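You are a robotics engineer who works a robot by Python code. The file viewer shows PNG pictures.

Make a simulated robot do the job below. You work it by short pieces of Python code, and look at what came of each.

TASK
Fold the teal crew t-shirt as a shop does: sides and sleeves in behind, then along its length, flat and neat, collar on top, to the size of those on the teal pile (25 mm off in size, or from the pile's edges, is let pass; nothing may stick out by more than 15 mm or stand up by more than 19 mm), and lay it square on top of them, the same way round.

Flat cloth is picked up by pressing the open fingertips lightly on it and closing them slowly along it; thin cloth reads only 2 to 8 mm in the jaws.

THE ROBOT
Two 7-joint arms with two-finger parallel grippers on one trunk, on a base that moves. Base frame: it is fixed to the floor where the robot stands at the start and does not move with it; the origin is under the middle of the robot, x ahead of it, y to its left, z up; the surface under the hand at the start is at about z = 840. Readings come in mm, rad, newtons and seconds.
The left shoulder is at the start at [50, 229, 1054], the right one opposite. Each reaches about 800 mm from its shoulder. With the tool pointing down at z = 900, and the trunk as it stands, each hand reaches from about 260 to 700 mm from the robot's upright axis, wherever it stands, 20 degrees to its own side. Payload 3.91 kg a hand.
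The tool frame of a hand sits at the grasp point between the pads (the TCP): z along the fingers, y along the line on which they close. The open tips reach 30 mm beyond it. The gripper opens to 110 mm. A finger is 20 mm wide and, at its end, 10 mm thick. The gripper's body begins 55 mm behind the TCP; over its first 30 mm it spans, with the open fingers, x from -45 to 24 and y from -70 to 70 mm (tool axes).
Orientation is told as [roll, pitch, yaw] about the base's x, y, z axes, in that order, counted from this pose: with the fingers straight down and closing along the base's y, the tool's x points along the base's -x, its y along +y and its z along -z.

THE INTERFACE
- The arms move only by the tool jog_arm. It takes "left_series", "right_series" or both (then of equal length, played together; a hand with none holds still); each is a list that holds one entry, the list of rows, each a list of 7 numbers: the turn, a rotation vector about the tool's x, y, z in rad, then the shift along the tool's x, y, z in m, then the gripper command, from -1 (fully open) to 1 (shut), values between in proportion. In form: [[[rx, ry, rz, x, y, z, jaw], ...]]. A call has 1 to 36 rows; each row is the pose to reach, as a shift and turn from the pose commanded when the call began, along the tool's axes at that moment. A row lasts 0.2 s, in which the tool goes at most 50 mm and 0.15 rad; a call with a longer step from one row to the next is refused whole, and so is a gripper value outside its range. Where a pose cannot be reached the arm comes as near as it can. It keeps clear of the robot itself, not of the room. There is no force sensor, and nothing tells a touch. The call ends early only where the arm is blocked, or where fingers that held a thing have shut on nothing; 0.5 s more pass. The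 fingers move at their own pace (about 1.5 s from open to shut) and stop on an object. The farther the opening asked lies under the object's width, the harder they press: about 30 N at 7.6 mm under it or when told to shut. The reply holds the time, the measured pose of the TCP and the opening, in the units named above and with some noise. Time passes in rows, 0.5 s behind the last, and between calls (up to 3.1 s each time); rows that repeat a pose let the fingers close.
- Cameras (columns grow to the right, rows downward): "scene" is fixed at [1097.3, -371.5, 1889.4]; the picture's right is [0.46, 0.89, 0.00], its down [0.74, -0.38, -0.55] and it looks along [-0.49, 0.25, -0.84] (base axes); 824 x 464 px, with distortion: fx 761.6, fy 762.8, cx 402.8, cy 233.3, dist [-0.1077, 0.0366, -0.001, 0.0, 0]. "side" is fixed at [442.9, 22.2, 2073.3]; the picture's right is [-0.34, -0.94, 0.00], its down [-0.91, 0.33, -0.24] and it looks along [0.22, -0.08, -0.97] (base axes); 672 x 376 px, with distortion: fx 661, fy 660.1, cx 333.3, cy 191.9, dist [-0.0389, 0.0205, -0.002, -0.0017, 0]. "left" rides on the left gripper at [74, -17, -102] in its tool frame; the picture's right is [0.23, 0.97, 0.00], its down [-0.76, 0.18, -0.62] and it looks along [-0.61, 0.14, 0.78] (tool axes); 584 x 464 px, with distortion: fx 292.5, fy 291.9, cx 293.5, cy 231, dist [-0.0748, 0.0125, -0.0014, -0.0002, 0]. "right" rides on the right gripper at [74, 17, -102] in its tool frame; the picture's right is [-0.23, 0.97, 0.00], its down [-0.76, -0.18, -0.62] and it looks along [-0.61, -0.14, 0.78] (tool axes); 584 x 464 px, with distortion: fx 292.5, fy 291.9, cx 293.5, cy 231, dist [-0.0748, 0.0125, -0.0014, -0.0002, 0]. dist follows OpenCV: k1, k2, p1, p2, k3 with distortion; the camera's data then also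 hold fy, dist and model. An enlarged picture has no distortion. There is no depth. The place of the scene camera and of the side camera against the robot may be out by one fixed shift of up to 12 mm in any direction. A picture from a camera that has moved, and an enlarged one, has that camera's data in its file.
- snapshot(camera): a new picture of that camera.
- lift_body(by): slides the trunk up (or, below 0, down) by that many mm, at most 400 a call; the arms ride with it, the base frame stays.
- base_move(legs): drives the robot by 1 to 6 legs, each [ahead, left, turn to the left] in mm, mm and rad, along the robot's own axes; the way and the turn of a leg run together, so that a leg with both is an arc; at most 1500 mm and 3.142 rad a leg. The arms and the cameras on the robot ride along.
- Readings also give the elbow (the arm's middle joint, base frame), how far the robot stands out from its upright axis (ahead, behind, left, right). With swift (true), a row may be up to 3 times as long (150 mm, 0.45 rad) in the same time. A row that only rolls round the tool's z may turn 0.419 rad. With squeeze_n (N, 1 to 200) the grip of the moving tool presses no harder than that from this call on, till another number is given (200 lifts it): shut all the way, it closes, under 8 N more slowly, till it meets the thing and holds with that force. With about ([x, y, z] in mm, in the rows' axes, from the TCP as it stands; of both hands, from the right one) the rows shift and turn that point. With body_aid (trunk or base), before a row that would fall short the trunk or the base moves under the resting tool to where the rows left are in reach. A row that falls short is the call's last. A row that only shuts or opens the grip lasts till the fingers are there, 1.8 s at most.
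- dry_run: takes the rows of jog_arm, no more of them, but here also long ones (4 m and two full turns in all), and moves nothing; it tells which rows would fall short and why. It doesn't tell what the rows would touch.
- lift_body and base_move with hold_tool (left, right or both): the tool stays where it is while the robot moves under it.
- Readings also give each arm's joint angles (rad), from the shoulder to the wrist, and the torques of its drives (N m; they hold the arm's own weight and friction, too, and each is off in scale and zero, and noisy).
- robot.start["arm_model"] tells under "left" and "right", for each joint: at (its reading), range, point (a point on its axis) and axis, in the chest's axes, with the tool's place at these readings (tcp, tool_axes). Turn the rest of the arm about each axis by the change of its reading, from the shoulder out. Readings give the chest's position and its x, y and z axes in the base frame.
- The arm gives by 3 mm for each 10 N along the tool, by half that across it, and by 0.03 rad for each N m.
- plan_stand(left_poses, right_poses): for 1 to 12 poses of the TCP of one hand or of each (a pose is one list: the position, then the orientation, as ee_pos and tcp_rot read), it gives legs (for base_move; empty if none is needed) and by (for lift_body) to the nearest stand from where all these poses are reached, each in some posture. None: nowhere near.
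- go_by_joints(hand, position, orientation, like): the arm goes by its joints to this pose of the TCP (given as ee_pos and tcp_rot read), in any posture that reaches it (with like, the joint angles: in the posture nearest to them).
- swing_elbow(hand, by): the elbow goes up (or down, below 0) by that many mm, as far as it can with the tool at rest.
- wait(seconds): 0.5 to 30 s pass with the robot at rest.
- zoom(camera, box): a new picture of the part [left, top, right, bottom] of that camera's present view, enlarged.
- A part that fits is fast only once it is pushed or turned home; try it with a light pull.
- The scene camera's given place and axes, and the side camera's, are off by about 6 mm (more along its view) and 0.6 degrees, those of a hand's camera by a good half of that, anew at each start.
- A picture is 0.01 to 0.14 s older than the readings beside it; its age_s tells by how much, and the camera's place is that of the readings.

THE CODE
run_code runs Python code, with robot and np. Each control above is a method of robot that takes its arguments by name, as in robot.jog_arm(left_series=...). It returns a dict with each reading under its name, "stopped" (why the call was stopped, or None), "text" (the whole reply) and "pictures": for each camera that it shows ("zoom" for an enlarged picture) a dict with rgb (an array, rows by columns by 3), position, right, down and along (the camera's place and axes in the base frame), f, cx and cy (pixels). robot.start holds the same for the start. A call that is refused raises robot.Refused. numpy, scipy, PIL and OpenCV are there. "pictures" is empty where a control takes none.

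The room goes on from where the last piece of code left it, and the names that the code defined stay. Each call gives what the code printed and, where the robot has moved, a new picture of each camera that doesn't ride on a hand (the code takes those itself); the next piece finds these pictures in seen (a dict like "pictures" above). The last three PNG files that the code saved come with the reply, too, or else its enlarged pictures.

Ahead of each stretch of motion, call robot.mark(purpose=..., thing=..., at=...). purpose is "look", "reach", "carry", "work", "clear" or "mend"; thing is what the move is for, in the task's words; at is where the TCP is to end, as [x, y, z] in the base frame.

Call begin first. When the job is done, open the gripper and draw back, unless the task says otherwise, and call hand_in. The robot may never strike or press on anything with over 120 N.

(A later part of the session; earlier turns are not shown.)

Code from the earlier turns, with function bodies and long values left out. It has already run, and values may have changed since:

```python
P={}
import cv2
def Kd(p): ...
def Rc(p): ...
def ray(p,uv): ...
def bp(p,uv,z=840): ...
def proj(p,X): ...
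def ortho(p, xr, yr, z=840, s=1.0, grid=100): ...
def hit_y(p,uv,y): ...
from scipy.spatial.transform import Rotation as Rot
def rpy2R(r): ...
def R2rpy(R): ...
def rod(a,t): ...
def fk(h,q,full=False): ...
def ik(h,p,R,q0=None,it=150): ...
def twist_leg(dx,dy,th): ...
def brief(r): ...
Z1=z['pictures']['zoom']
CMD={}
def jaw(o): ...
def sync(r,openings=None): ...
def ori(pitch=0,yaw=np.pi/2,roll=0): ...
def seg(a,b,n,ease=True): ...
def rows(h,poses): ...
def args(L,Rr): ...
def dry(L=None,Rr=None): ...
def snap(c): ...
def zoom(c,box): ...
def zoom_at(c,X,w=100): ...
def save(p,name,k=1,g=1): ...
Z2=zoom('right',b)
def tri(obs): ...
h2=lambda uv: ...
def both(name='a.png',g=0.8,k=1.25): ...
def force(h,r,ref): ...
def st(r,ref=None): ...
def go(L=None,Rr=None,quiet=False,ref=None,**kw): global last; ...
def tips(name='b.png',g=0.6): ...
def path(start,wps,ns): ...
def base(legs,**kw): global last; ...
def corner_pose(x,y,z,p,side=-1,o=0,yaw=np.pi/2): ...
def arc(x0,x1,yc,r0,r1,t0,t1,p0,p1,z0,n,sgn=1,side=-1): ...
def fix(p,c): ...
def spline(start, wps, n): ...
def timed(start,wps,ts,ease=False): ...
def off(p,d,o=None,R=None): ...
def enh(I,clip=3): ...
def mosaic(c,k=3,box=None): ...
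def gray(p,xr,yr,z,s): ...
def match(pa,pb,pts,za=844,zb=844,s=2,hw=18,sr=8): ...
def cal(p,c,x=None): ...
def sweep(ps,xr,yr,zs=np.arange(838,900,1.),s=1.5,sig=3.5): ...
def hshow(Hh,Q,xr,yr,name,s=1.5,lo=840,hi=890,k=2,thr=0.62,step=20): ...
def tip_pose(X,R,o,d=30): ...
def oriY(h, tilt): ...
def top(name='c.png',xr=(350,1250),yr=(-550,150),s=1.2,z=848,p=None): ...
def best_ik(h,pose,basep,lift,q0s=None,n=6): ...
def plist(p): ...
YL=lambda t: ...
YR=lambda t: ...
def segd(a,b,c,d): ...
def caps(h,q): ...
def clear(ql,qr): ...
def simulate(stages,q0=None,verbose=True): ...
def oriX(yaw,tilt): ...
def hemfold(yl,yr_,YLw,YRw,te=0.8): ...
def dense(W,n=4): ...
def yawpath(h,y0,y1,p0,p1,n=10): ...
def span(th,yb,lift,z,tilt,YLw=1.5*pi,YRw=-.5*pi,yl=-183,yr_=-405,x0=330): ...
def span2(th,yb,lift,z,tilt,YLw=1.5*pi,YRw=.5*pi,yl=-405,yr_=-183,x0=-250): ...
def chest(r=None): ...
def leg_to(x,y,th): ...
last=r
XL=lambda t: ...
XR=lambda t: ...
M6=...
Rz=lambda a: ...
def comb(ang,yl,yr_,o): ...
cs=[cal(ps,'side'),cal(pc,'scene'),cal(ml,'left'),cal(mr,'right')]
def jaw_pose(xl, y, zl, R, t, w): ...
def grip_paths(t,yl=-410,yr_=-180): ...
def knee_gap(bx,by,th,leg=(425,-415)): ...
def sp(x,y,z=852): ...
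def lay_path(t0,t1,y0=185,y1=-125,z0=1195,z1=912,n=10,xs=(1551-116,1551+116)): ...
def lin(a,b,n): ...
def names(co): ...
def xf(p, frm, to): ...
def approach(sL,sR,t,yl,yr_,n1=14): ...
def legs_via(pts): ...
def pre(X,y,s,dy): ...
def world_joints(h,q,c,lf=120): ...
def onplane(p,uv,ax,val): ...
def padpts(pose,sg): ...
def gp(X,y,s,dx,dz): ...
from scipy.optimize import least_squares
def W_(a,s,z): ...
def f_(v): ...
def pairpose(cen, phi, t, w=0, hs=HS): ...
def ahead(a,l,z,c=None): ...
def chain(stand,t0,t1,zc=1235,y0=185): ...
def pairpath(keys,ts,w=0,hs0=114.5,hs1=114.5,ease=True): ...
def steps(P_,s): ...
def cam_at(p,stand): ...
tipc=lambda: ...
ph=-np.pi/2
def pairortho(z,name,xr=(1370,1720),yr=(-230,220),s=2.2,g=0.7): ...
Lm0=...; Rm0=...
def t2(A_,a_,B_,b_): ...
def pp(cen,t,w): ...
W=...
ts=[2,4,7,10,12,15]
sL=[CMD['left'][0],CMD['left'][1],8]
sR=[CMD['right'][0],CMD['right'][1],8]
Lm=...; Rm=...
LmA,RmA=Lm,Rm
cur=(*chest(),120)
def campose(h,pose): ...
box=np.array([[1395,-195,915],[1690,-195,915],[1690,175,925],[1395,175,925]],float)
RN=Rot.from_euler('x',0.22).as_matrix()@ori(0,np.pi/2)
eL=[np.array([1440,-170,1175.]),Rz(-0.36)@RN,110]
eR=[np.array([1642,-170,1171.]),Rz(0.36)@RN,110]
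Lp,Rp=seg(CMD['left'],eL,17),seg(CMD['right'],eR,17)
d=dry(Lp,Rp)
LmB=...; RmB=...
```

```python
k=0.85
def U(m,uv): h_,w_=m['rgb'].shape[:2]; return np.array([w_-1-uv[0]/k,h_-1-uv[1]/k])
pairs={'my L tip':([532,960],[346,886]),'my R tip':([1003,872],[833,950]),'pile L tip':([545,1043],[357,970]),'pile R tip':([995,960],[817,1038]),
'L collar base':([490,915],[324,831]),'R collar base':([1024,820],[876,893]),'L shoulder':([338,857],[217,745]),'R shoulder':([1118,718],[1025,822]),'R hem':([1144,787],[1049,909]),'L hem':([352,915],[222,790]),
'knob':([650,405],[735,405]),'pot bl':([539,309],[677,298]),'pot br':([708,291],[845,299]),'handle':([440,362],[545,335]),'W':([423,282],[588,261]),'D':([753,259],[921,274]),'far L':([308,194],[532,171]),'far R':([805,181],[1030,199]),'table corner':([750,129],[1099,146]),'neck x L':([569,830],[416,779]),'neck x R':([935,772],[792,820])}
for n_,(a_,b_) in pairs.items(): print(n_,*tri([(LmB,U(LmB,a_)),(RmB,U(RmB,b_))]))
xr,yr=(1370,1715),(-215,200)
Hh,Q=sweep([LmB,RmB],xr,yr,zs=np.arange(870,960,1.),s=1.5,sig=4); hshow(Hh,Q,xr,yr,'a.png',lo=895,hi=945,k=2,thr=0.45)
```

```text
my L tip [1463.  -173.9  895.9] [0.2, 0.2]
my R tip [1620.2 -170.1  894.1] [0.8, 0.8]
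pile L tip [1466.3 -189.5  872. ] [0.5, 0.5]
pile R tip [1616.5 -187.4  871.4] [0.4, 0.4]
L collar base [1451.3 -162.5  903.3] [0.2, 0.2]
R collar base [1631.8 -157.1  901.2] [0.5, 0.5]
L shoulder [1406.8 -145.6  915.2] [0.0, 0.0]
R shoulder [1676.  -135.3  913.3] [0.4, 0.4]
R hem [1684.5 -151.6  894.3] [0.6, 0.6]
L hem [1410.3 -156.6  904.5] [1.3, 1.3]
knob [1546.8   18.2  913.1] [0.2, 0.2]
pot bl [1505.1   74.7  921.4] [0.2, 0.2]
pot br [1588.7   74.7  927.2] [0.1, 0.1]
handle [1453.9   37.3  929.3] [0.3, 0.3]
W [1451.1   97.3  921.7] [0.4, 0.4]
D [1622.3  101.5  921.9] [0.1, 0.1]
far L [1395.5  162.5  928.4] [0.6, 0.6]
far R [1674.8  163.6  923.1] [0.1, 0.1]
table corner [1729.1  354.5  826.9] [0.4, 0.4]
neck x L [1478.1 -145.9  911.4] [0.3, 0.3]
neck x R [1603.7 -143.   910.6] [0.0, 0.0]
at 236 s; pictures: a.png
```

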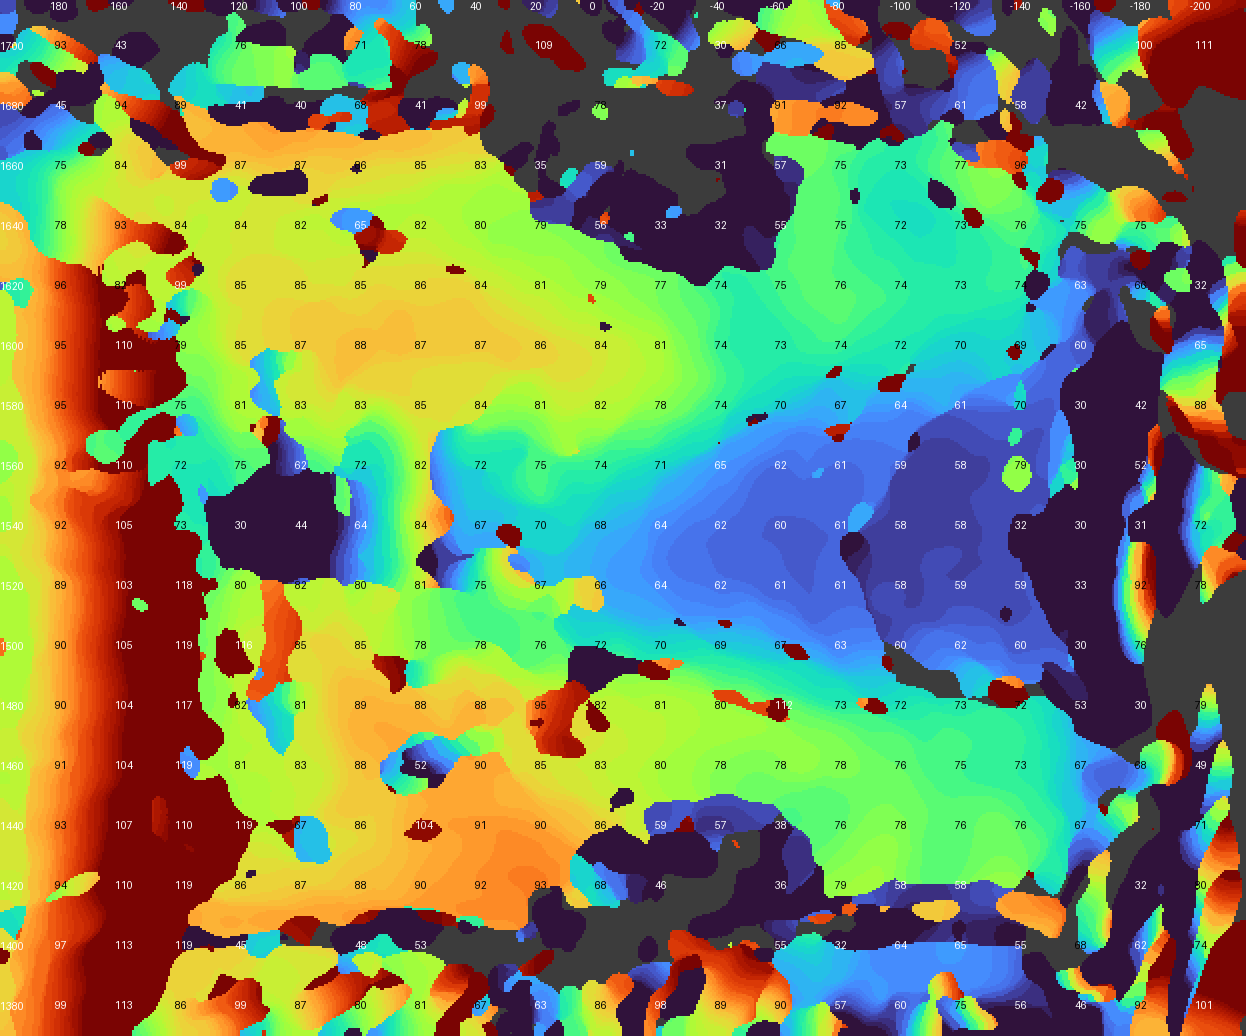

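```python
print('L',bp(LmB,[U(LmB,u) for u in ([750,129],[775,175],[1140,797],[1220,935],[1297,1068])],840).round(1).tolist())
print('R',bp(RmB,[U(RmB,u) for u in ([1099,146],[1111,270],[1135,580],[1155,830],[1172,1046])],840).round(1).tolist())
print('far edge L',bp(LmB,[U(LmB,u) for u in ([145,148],[450,138])],840).round(1).tolist(),'R',bp(RmB,[U(RmB,u) for u in ([280,115],[700,130])],840).round(1).tolist())
print('RA edge',bp(RmA,np.array([[35,741],[527,553],[860,428],[1070,345]])/0.8,840).round(1).tolist())
print('R0 edge',bp(Rm0,np.array([[20,855],[255,743],[690,533]])/0.8,840).round(1).tolist())
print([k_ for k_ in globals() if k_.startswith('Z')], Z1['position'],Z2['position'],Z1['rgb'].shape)
save(Z1,'a.png',1.6,0.8); save(Z2,'b.png',1.6,0.8)
```

```text
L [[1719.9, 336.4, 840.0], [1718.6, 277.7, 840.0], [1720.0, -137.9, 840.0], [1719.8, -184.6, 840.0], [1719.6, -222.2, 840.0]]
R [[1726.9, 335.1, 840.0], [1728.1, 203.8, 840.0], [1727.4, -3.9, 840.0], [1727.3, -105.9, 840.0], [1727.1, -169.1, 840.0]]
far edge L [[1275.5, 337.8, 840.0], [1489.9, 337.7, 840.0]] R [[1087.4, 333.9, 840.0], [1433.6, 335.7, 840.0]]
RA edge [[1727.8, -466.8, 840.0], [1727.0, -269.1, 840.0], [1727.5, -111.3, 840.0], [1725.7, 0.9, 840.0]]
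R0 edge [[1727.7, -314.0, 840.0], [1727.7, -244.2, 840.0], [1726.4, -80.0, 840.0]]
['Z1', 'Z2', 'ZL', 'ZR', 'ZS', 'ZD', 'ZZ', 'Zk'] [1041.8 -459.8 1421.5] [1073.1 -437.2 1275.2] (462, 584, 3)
at 236 s; pictures: a.png, b.png
```

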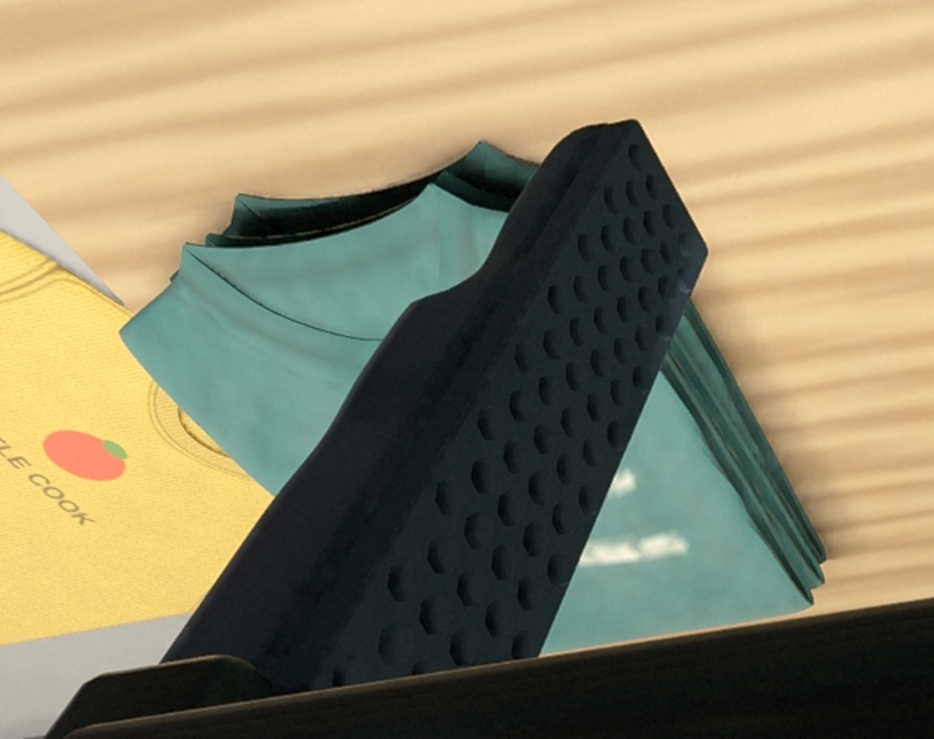

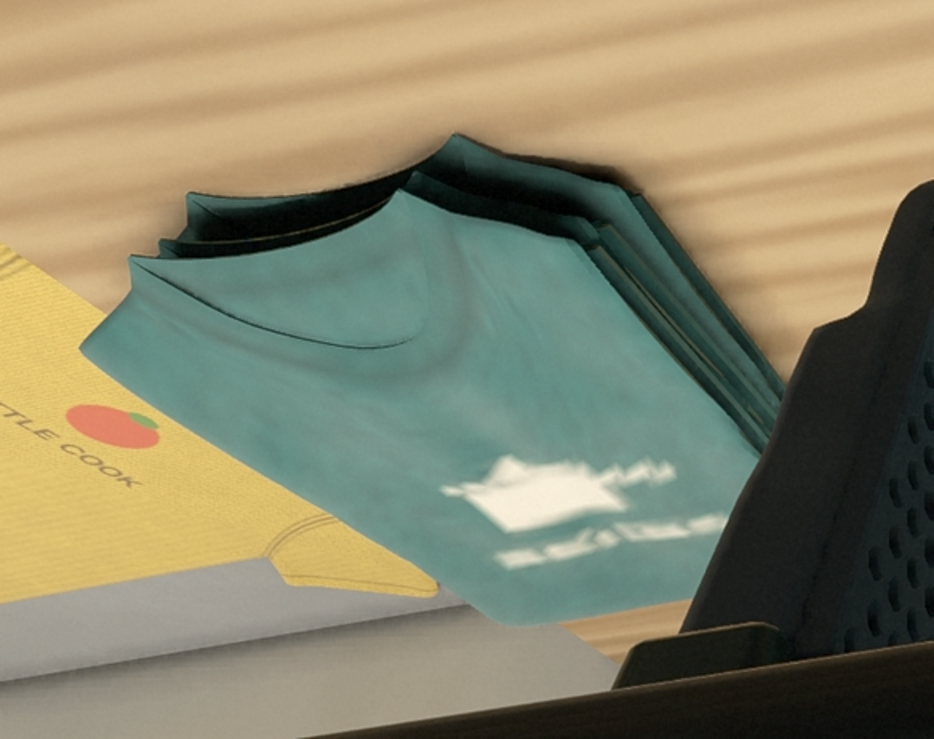

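```python
V={'LB':LmB,'RB':RmB,'LA':LmA,'RA':RmA,'L0':Lm0,'R0':Rm0,'Z1':cal(Z1,'right'),'Z2':cal(Z2,'right')}
obs={}
for n_,(a_,b_) in pairs.items():
    if n_ in ('far L','far R','L hem','table corner'): continue
    obs[n_]=[('LB',U(LmB,a_)),('RB',U(RmB,b_))]
def add(n_,v,uv,k_=0.8): obs.setdefault(n_,[]).append((v,np.array(uv)/k_))
add('my L tip','LA',[866,244]); add('L collar base','LA',[816,276]); add('pile L tip','LA',[938,252]); add('L shoulder','LA',[722,406]); add('neck x L','LA',[777,159]); add('handle','LA',[194,77]); add('W','LA',[72,40])
add('my R tip','RA',[701,225]); add('R collar base','RA',[762,259]); add('pile R tip','RA',[626,216]); add('R shoulder','RA',[866,385]); add('R hem','RA',[805,413]); add('neck x R','RA',[793,137])
add('pile L tip','L0',[1396,437]); add('pile R tip','R0',[138,400])
add('pile L tip','Z1',[433,183],1.6); add('pile R tip','Z1',[187,243],1.6); add('pile L tip','Z2',[399,191],1.6); add('pile R tip','Z2',[130,256],1.6)
obs['low R tip']=[('LB',U(LmB,[930,1005])),('RA',np.array([590,181])/0.8),('Z1',np.array([238,194])/1.6),('Z2',np.array([189,193])/1.6)]
obs['low L tip']=[('RB',U(RmB,[376,995])),('Z1',np.array([481,141])/1.6),('Z2',np.array([455,133])/1.6)]
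obs['pile R sh']=[('R0',np.array([462,581])/0.8),('Z1',np.array([119,333])/1.6),('Z2',np.array([80,349])/1.6)]
edgeX=[('LB',U(LmB,u)) for u in ([750,129],[1140,797],[1297,1068])]+[('RB',U(RmB,u)) for u in ([1099,146],[1135,580],[1172,1046])]+[('RA',np.array(u)/0.8) for u in ([35,741],[527,553],[860,428])]+[('R0',np.array(u)/0.8) for u in ([20,855],[690,533])]+[('Z1',np.array(u)/1.6) for u in ([2,177],[122,302])]+[('Z2',np.array(u)/1.6) for u in ([2,243],[105,314],[565,623],[616,657])]
edgeY=[('LB',U(LmB,u)) for u in ([750,129],[145,148])]+[('RB',U(RmB,u)) for u in ([1099,146],[280,115])]+[('LA',np.array(u)/0.8) for u in ([2,222],[182,672])]+[('L0',np.array(u)/0.8) for u in ([221,266],[317,674])]
edgeN=[('RA',np.array([30,740])/0.8),('LA',np.array([1367,853])/0.8),('LA',np.array([1533,724])/0.8)]
vn=list(V); pn=list(obs)
def adj(p_,x):
    q_=dict(p_); q_['position']=np.array(p_['position'])+x[:3]; M=Rot.from_rotvec(x[3:]/1000).as_matrix()
    for k_ in ('right','down','along'): q_[k_]=M@np.array(p_[k_])
    return q_
X0=np.array([tri([(V[v],uv) for v,uv in obs[n_]])[0] for n_ in pn])
def unpack(x): return {v:adj(V[v],x[6*i:6*i+6]) for i,v in enumerate(vn)},x[6*len(vn):-2].reshape(-1,3),x[-2],x[-1]
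def resid(x):
    VV,PT,xe,ye=unpack(x); e=[]
    for i,n_ in enumerate(pn):
        for v,uv in obs[n_]: e+=list((proj(VV[v],PT[i])[0]-uv)/VV[v]['f']*np.linalg.norm(PT[i]-VV[v]['position'])/0.7)
    for L_,ax,val in ((edgeX,0,xe),(edgeY,1,ye),(edgeN,1,-466)):
        for v,uv in L_:
            X=bp(VV[v],[uv],840)[0]; dist=np.linalg.norm(X-VV[v]['position']); e.append((X[ax]-val)/(1.0*(dist/400)**2+0.3))
    e+=list((x[:6*len(vn)].reshape(-1,6)/[2.5,2.5,2.5,5,5,5]).ravel())
    return np.array(e)
so=least_squares(resid,np.r_[np.zeros(6*len(vn)),X0.ravel(),1727,335],loss='soft_l1')
VV,PT,xe,ye=unpack(so.x); print('cost',so.cost,xe,ye)
for i,v in enumerate(vn): print(v,so.x[6*i:6*i+6].round(1))
for n_,X in zip(pn,PT): print(n_,X.round(1))
for n_ in ('far L','far R','L hem'): print(n_,tri([(VV['LB'],U(LmB,pairs[n_][0])),(VV['RB'],U(RmB,pairs[n_][1]))]))
for z in (885,892,900): print(z,'pile far L',bp(VV['Z1'],[np.array([813,603])/1.6],z).round(),'far R',bp(VV['Z2'],np.array([[500,623],[680,600]])/1.6,z).round().tolist())
print('low far L',bp(VV['Z1'],[np.array([826,559])/1.6],848).round(),'mid',bp(VV['Z1'],[np.array([824,582])/1.6],868).round())
```

```text
cost 26.57915540589586 1724.7783760824802 335.0592418135625
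LB [ 1.9 -0.3  1.1 -2.7 -3.  -1.7]
RB [-1.6 -0.6 -0.4  0.9  2.4  1.7]
LA [ 3.1  1.3  1.3 -0.6 -4.9 -6.2]
RA [-1.5 -0.1 -0.9  1.4  1.2 -0.3]
L0 [ 1.6  0.7  0.6  2.7 -3.3  1.2]
R0 [-1.4  1.1 -0.4  2.1  1.2 -2.5]
Z1 [ 0.2 -0.8 -0.7 -2.5  5.   0.3]
Z2 [-1.4 -0.5 -2.3  0.   2.  -1. ]
my L tip [1465.2 -176.7  904.7]
my R tip [1618.7 -173.2  903.7]
pile L tip [1468.3 -192.3  882.3]
pile R tip [1614.6 -190.3  882.5]
L collar base [1453.9 -165.6  911.8]
R collar base [1630.2 -160.6  911.7]
L shoulder [1410.4 -149.   923.3]
R shoulder [1672.7 -139.6  923. ]
R hem [1681.2 -155.5  904.8]
knob [1547.    10.   922.5]
pot bl [1506.4   64.9  930.5]
pot br [1587.7   64.8  936.5]
handle [1456.4   28.9  937.7]
W [1453.6   86.8  931.1]
D [1620.4   90.4  931.5]
neck x L [1480.  -149.6  919.8]
neck x R [1603.1 -146.9  919.4]
low R tip [1605.2 -192.4  843.5]
low L tip [1459.  -190.7  842.5]
pile R sh [1676.9 -153.5  895.3]
far L (array([1399.8,  149.8,  937.7]), [0.2, 0.2])
far R (array([1671.3,  150.2,  933.2]), [0.2, 0.2])
L hem (array([1413.6, -159.9,  913.1]), [1.4, 1.4])
885 pile far L [[1411.  167.  885.]] far R [[1696.0, 168.0, 885.0], [1558.0, 176.0, 885.0]]
892 pile far L [[1406.  159.  892.]] far R [[1685.0, 157.0, 892.0], [1549.0, 165.0, 892.0]]
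900 pile far L [[1400.  150.  900.]] far R [[1672.0, 145.0, 900.0], [1539.0, 152.0, 900.0]]
low far L [[1409.  168.  848.]] mid [[1406.  168.  868.]]
at 236 s; pictures: none, as the robot has not moved
```

```python
from scipy.ndimage import median_filter, gaussian_filter, map_coordinates
def surf_img(p_,X,Y,Z):
    uv=proj(p_,np.c_[X.ravel(),Y.ravel(),Z.ravel()]).astype(np.float32)
    im=cv2.remap(np.ascontiguousarray(p_['rgb']),uv[:,0].reshape(X.shape),uv[:,1].reshape(X.shape),cv2.INTER_LINEAR).astype(np.float32)
    return im
def refine(views,xr,yr,Z0,dz,s=2,sig=4):
    xs=np.arange(xr[1],xr[0],-1/s); ys=np.arange(yr[1],yr[0],-1/s); Y,X=np.meshgrid(ys,xs)
    Z0=np.broadcast_to(Z0,X.shape); sc=[]
    B=lambda a:cv2.GaussianBlur(a,(0,0),sig*s)
    for d_ in dz:
        G=[];M=[]
        for p_ in views:
            im=surf_img(p_,X,Y,Z0+d_); g=np.log(im[...,1]+3)
            m=((im[...,1]>im[...,0]*1.25)&(im[...,1]>45)&(im[...,1]>im[...,2]*0.95))|(im.min(2)>170)
            g=cv2.GaussianBlur(g,(0,0),0.6*s)-cv2.GaussianBlur(g,(0,0),2.5*s); G.append(np.clip(g,-.02,.02)*m); M.append(B(m.astype(np.float32)))
        Vv=[B(g*g)+2e-6 for g in G]
        Cc=[B(G[i]*G[j])/np.sqrt(Vv[i]*Vv[j])*(np.minimum(M[i],M[j])>0.7) for i in range(len(G)) for j in range(i)]
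        sc.append(np.sum(np.clip(Cc,0,1)**3,0)**(1/3))
    sc=np.array(sc); return Z0+np.array(dz)[sc.argmax(0)],sc.max(0)
def smooth(Hh,Q,s=2,sg=7,thr=0.45):
    w=((Q-thr).clip(0)**2+1e-6); Z=gaussian_filter(Hh*w,sg*s)/gaussian_filter(w,sg*s)
    for it in range(4):
        w2=w/(1+((Hh-Z)/3)**2)**2; Z=gaussian_filter(Hh*w2,sg*s)/gaussian_filter(w2,sg*s)
    return Z
xr,yr=(1385,1700),(-190,170)
views=[VV[v] for v in ('LB','RB','LA','RA')]
H1,Q1=refine(views,xr,yr,925.,np.arange(-24,24,1.))
Z1s=smooth(H1,Q1); H2,Q2=refine(views,xr,yr,Z1s,np.arange(-9,9.1,0.75),sig=3.5)
hshow(H2,Q2,xr,yr,'a.png',s=2,lo=900,hi=950,k=1.7,thr=0.5,step=15)
Z2s=smooth(H2,Q2,sg=4)
xs=np.arange(xr[1],xr[0],-.5); ys=np.arange(yr[1],yr[0],-.5); Y,X=np.meshgrid(ys,xs)
save(np.hstack([surf_img(VV[v],X,Y,Z2s).astype(np.uint8) for v in ('LB','RB')]),'b.png',1.1,0.8)
```

```text
at 236 s; pictures: a.png, b.png
```

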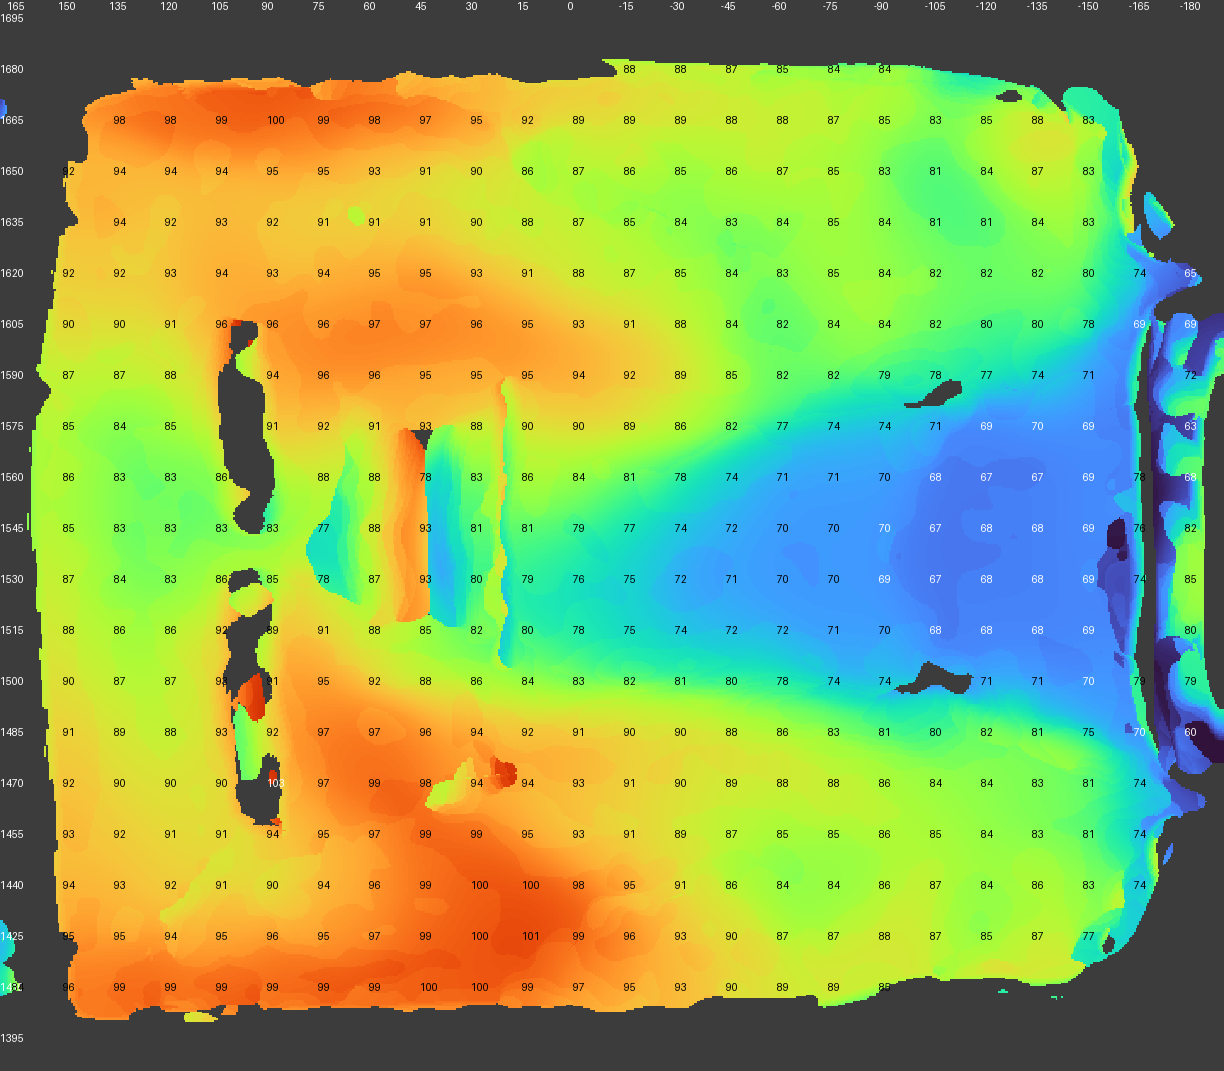

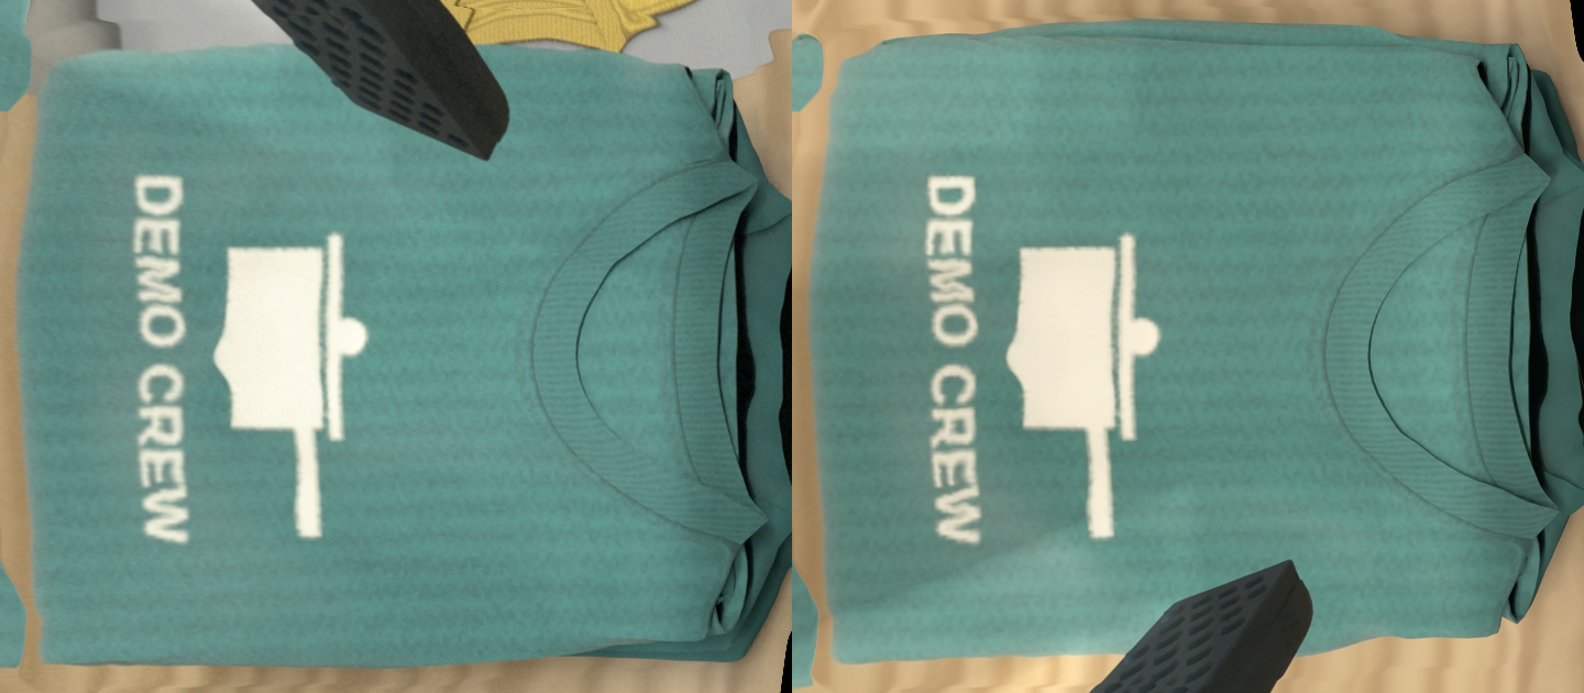

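```python
m_=(Q2>0.5)&(Y>-150)&(Y<150)&(X>1408)&(X<1672); print('top percentiles',np.percentile(Z2s[m_],[5,25,50,75,95,99.9]).round(1))
xr_,yr_t=(420,800),(-480,-140)
Ht,Qt=sweep(cs[:2],xr_,yr_t,zs=np.arange(838,895,1.),s=1.5,sig=4); hshow(Ht,Qt,xr_,yr_t,'a.png',lo=840,hi=890,k=1.9,thr=0.5)
print(type(M6),len(M6))
M6l=list(M6.values()) if isinstance(M6,dict) else list(M6)
Ht,Qt=sweep(M6l[:4],(450,830),yr_t,zs=np.arange(838,895,1.),s=1.5,sig=4); hshow(Ht,Qt,(450,830),yr_t,'b.png',lo=840,hi=890,k=1.9,thr=0.5)
```

```text
top percentiles [909.6 922.4 927.2 932.8 938.1 941. ]
<class 'dict'> 4
at 236 s; pictures: a.png, b.png
```

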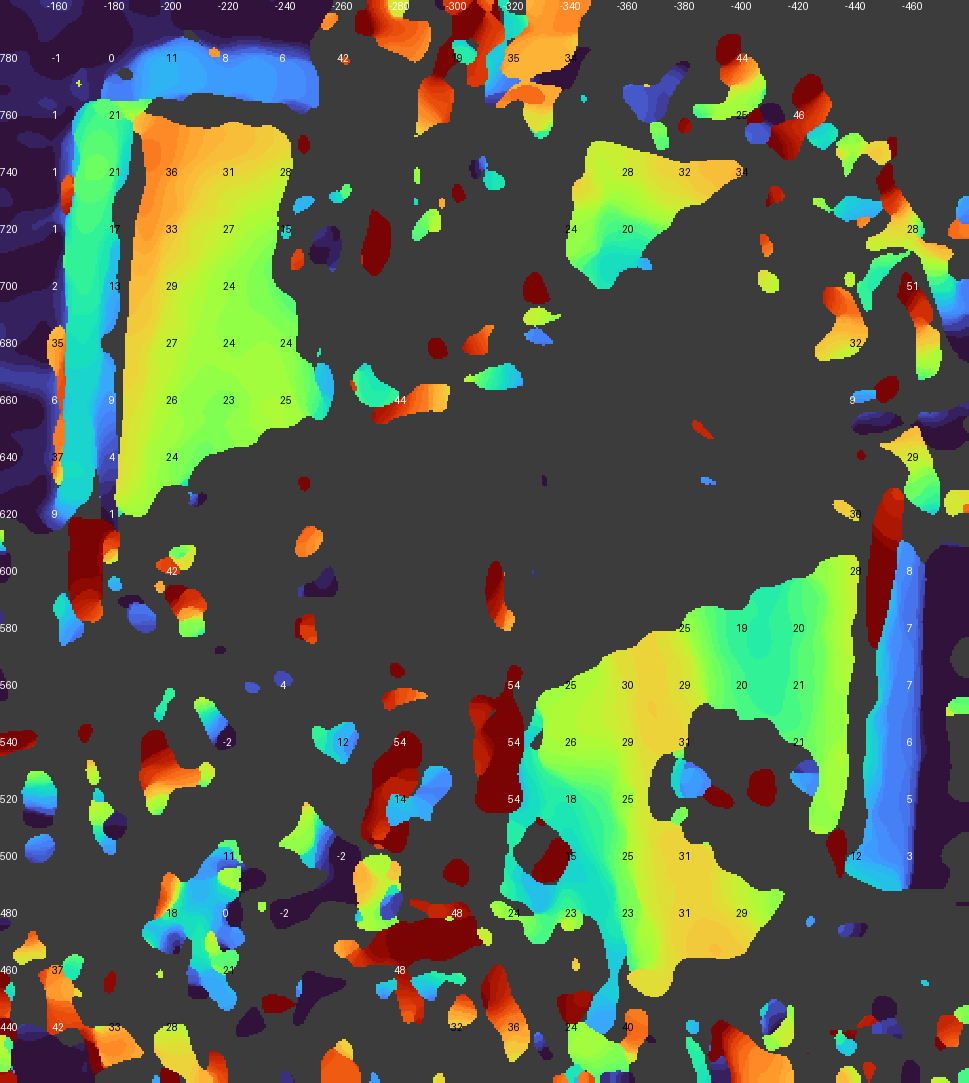

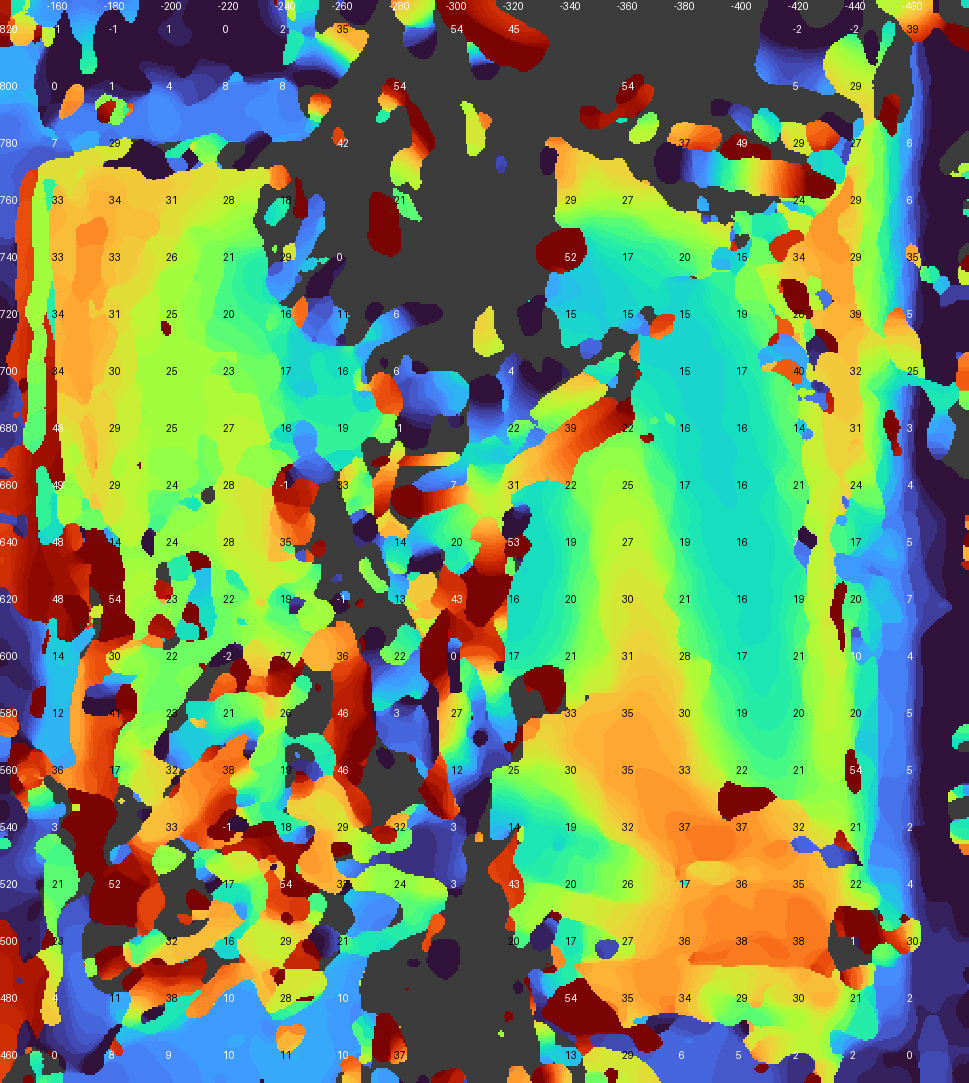

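```python
RNt=lambda t:Rot.from_euler('x',t).as_matrix()@ori(0,np.pi/2)
def fp(h,x,y,z,t,w):  # z: world height of the fingertips' lowest edge
    return tip_pose([x+(-2 if h=='left' else 1.5),y,z+10*np.sin(abs(t))-(0 if h=='left' else 4.5)],RNt(t),w)
wl=[fp('left',1449,20,985,0.55,42),fp('left',1449,45,945,0.6,42),fp('left',1449,45,917,0.6,42)]
wr=[fp('right',1632,35,985,0.55,52),fp('right',1632,68,945,0.6,52),fp('right',1632,68,917,0.6,52)]
Lp,Rp=timed(CMD['left'],wl,[8,11,15],True),timed(CMD['right'],wr,[8,11,15],True)
print(steps(Lp,CMD['left']),steps(Rp,CMD['right']))
wl2=[fp('left',1449,45,950,0.58,42),fp('left',1452,-40,965,0.35,42),fp('left',1453,-112,945,0.1,42)]
wr2=[fp('right',1632,68,950,0.58,52),fp('right',1632,-30,965,0.35,46),fp('right',1632,-108,945,0.1,42)]
Lq,Rq=timed(Lp[-1],wl2,[3,7,11],True),timed(Rp[-1],wr2,[3,7,11],True)
d=dry(Lp+Lq,Rp+Rq); simulate([('pat',cur,Lp,Rp),('back',cur,Lq,Rq)])
```

```text
(34.0, 0.075) (35.3, 0.075)
every row is in reach
   pat err 0.001 0.001 arm-arm 22 torso 191 margin 0.37 0.51 [1.5, 0.0, -1.7, 0.9, -2.0, 1.0, -2.1] [1.7, 0.5, -2.0, 1.2, -1.9, 0.8, -2.1]
   back err 0.001 0.001 arm-arm 17 torso 205 margin 0.43 0.57 [1.6, 0.2, -1.6, 1.3, -1.6, 1.5, -2.1] [1.8, 0.7, -2.0, 1.6, -1.5, 1.3, -2.2]
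at 236 s; pictures: scene, side
```

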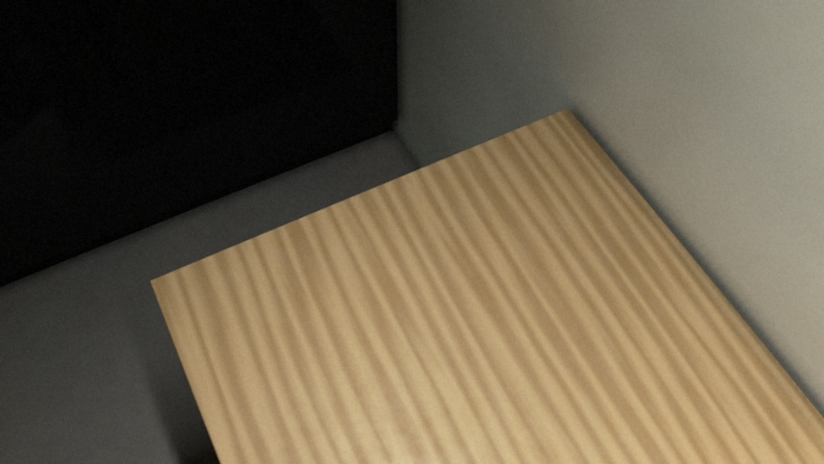

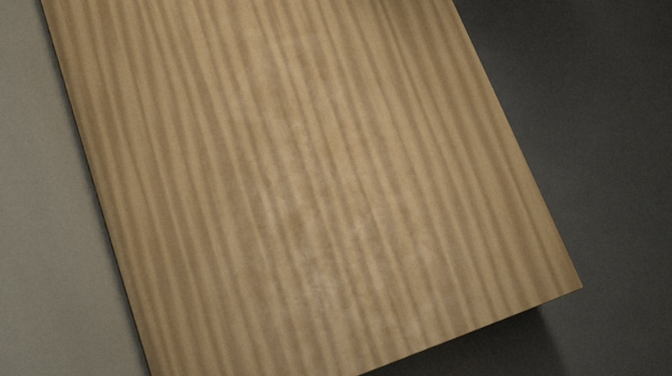

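```python
robot.mark(purpose='mend',thing='teal t-shirt: press it flat',at=[float(v) for v in Lp[-1][0].round()])
r=go(Lp,Rp)
snap('left');snap('right'); both('a.png',g=0.7)
print(r['left_joint torques'],r['right_joint torques']); rpat=r
```

```text
left cmd [1447.    28.1  947.4] is [1447.1, 28.9, 947.7] [0.0, -0.599, 1.567] open 41.8 F 
right cmd [1633.5   51.1  942.9] is [1633.4, 51.6, 944.3] [0.0, -0.596, 1.572] open 51.5 F 
[12.11, -0.99, 3.27, -1.08, -0.33, -0.41, 0.01] [16.09, -0.45, 5.19, -2.15, -0.4, -0.27, -0.02]
at 240 s; pictures: scene, side, a.png
```

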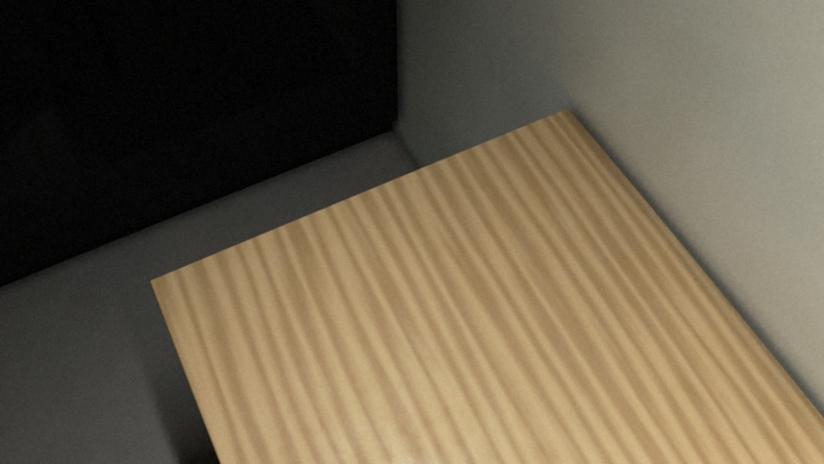

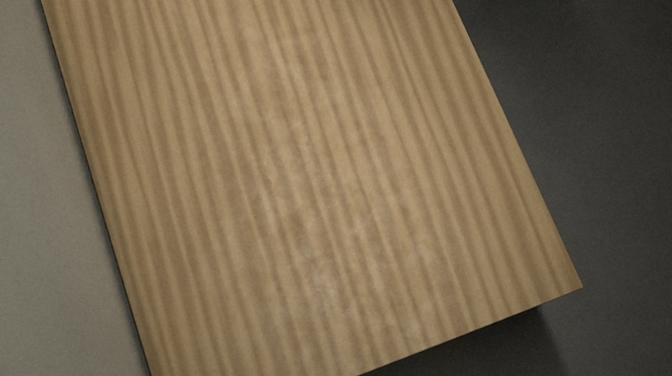

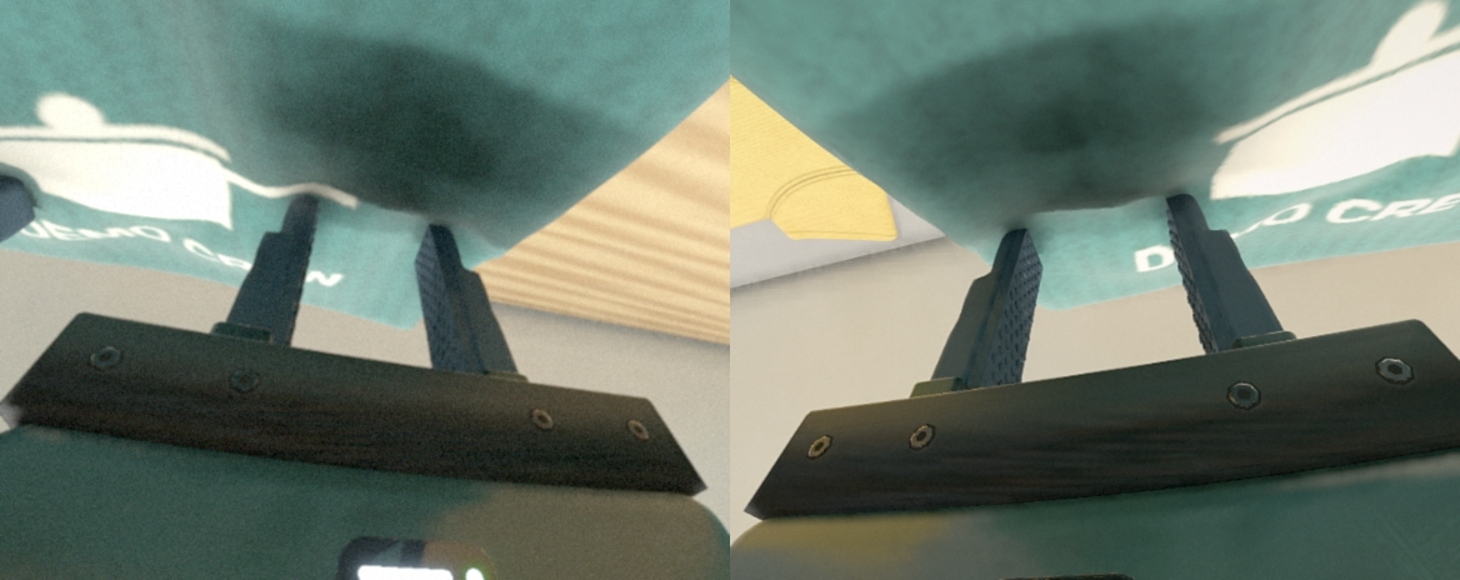

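```python
l0,r0=CMD['left'],CMD['right']
Lq=timed(l0,[off(l0,[0,0,-4]),off(l0,[0,0,-4])]+wl2,[1,2,5,9,13]); Rq=timed(r0,[off(r0,[0,0,-2.5]),off(r0,[0,0,-2.5])]+wr2,[1,2,5,9,13])
print(steps(Lq,l0),steps(Rq,r0))
d=dry(Lq,Rq)
if 'every row' in d['text']:
    robot.mark(purpose='mend',thing='teal t-shirt: shoulders short of the hem',at=[float(v) for v in Lq[-1][0].round()])
    r=go(Lq,Rq); ref0=r
    snap('left');snap('right'); both('a.png',g=0.7)
    ml=mosaic('left',3,[0,0,500,300]); mr=mosaic('right',3,[84,0,584,300])
    LmC,RmC=cal(ml,'left'),cal(mr,'right')
    save(ml,'b.png',0.9,0.8); save(mr,'c.png',0.9,0.8)
```

```text
(26.3, 0.063) (30.5, 0.063)
every row is in reach
left cmd [1451.  -115.   975.8] is [1450.5, -114.5, 975.9] [-0.003, -0.105, 1.569] open 41.8 F 
right cmd [1633.5 -111.   971.3] is [1633.3, -110.5, 973.0] [-0.002, -0.098, 1.573] open 43.5 F
at 243 s; pictures: scene, side, a.png, b.png, c.png
```

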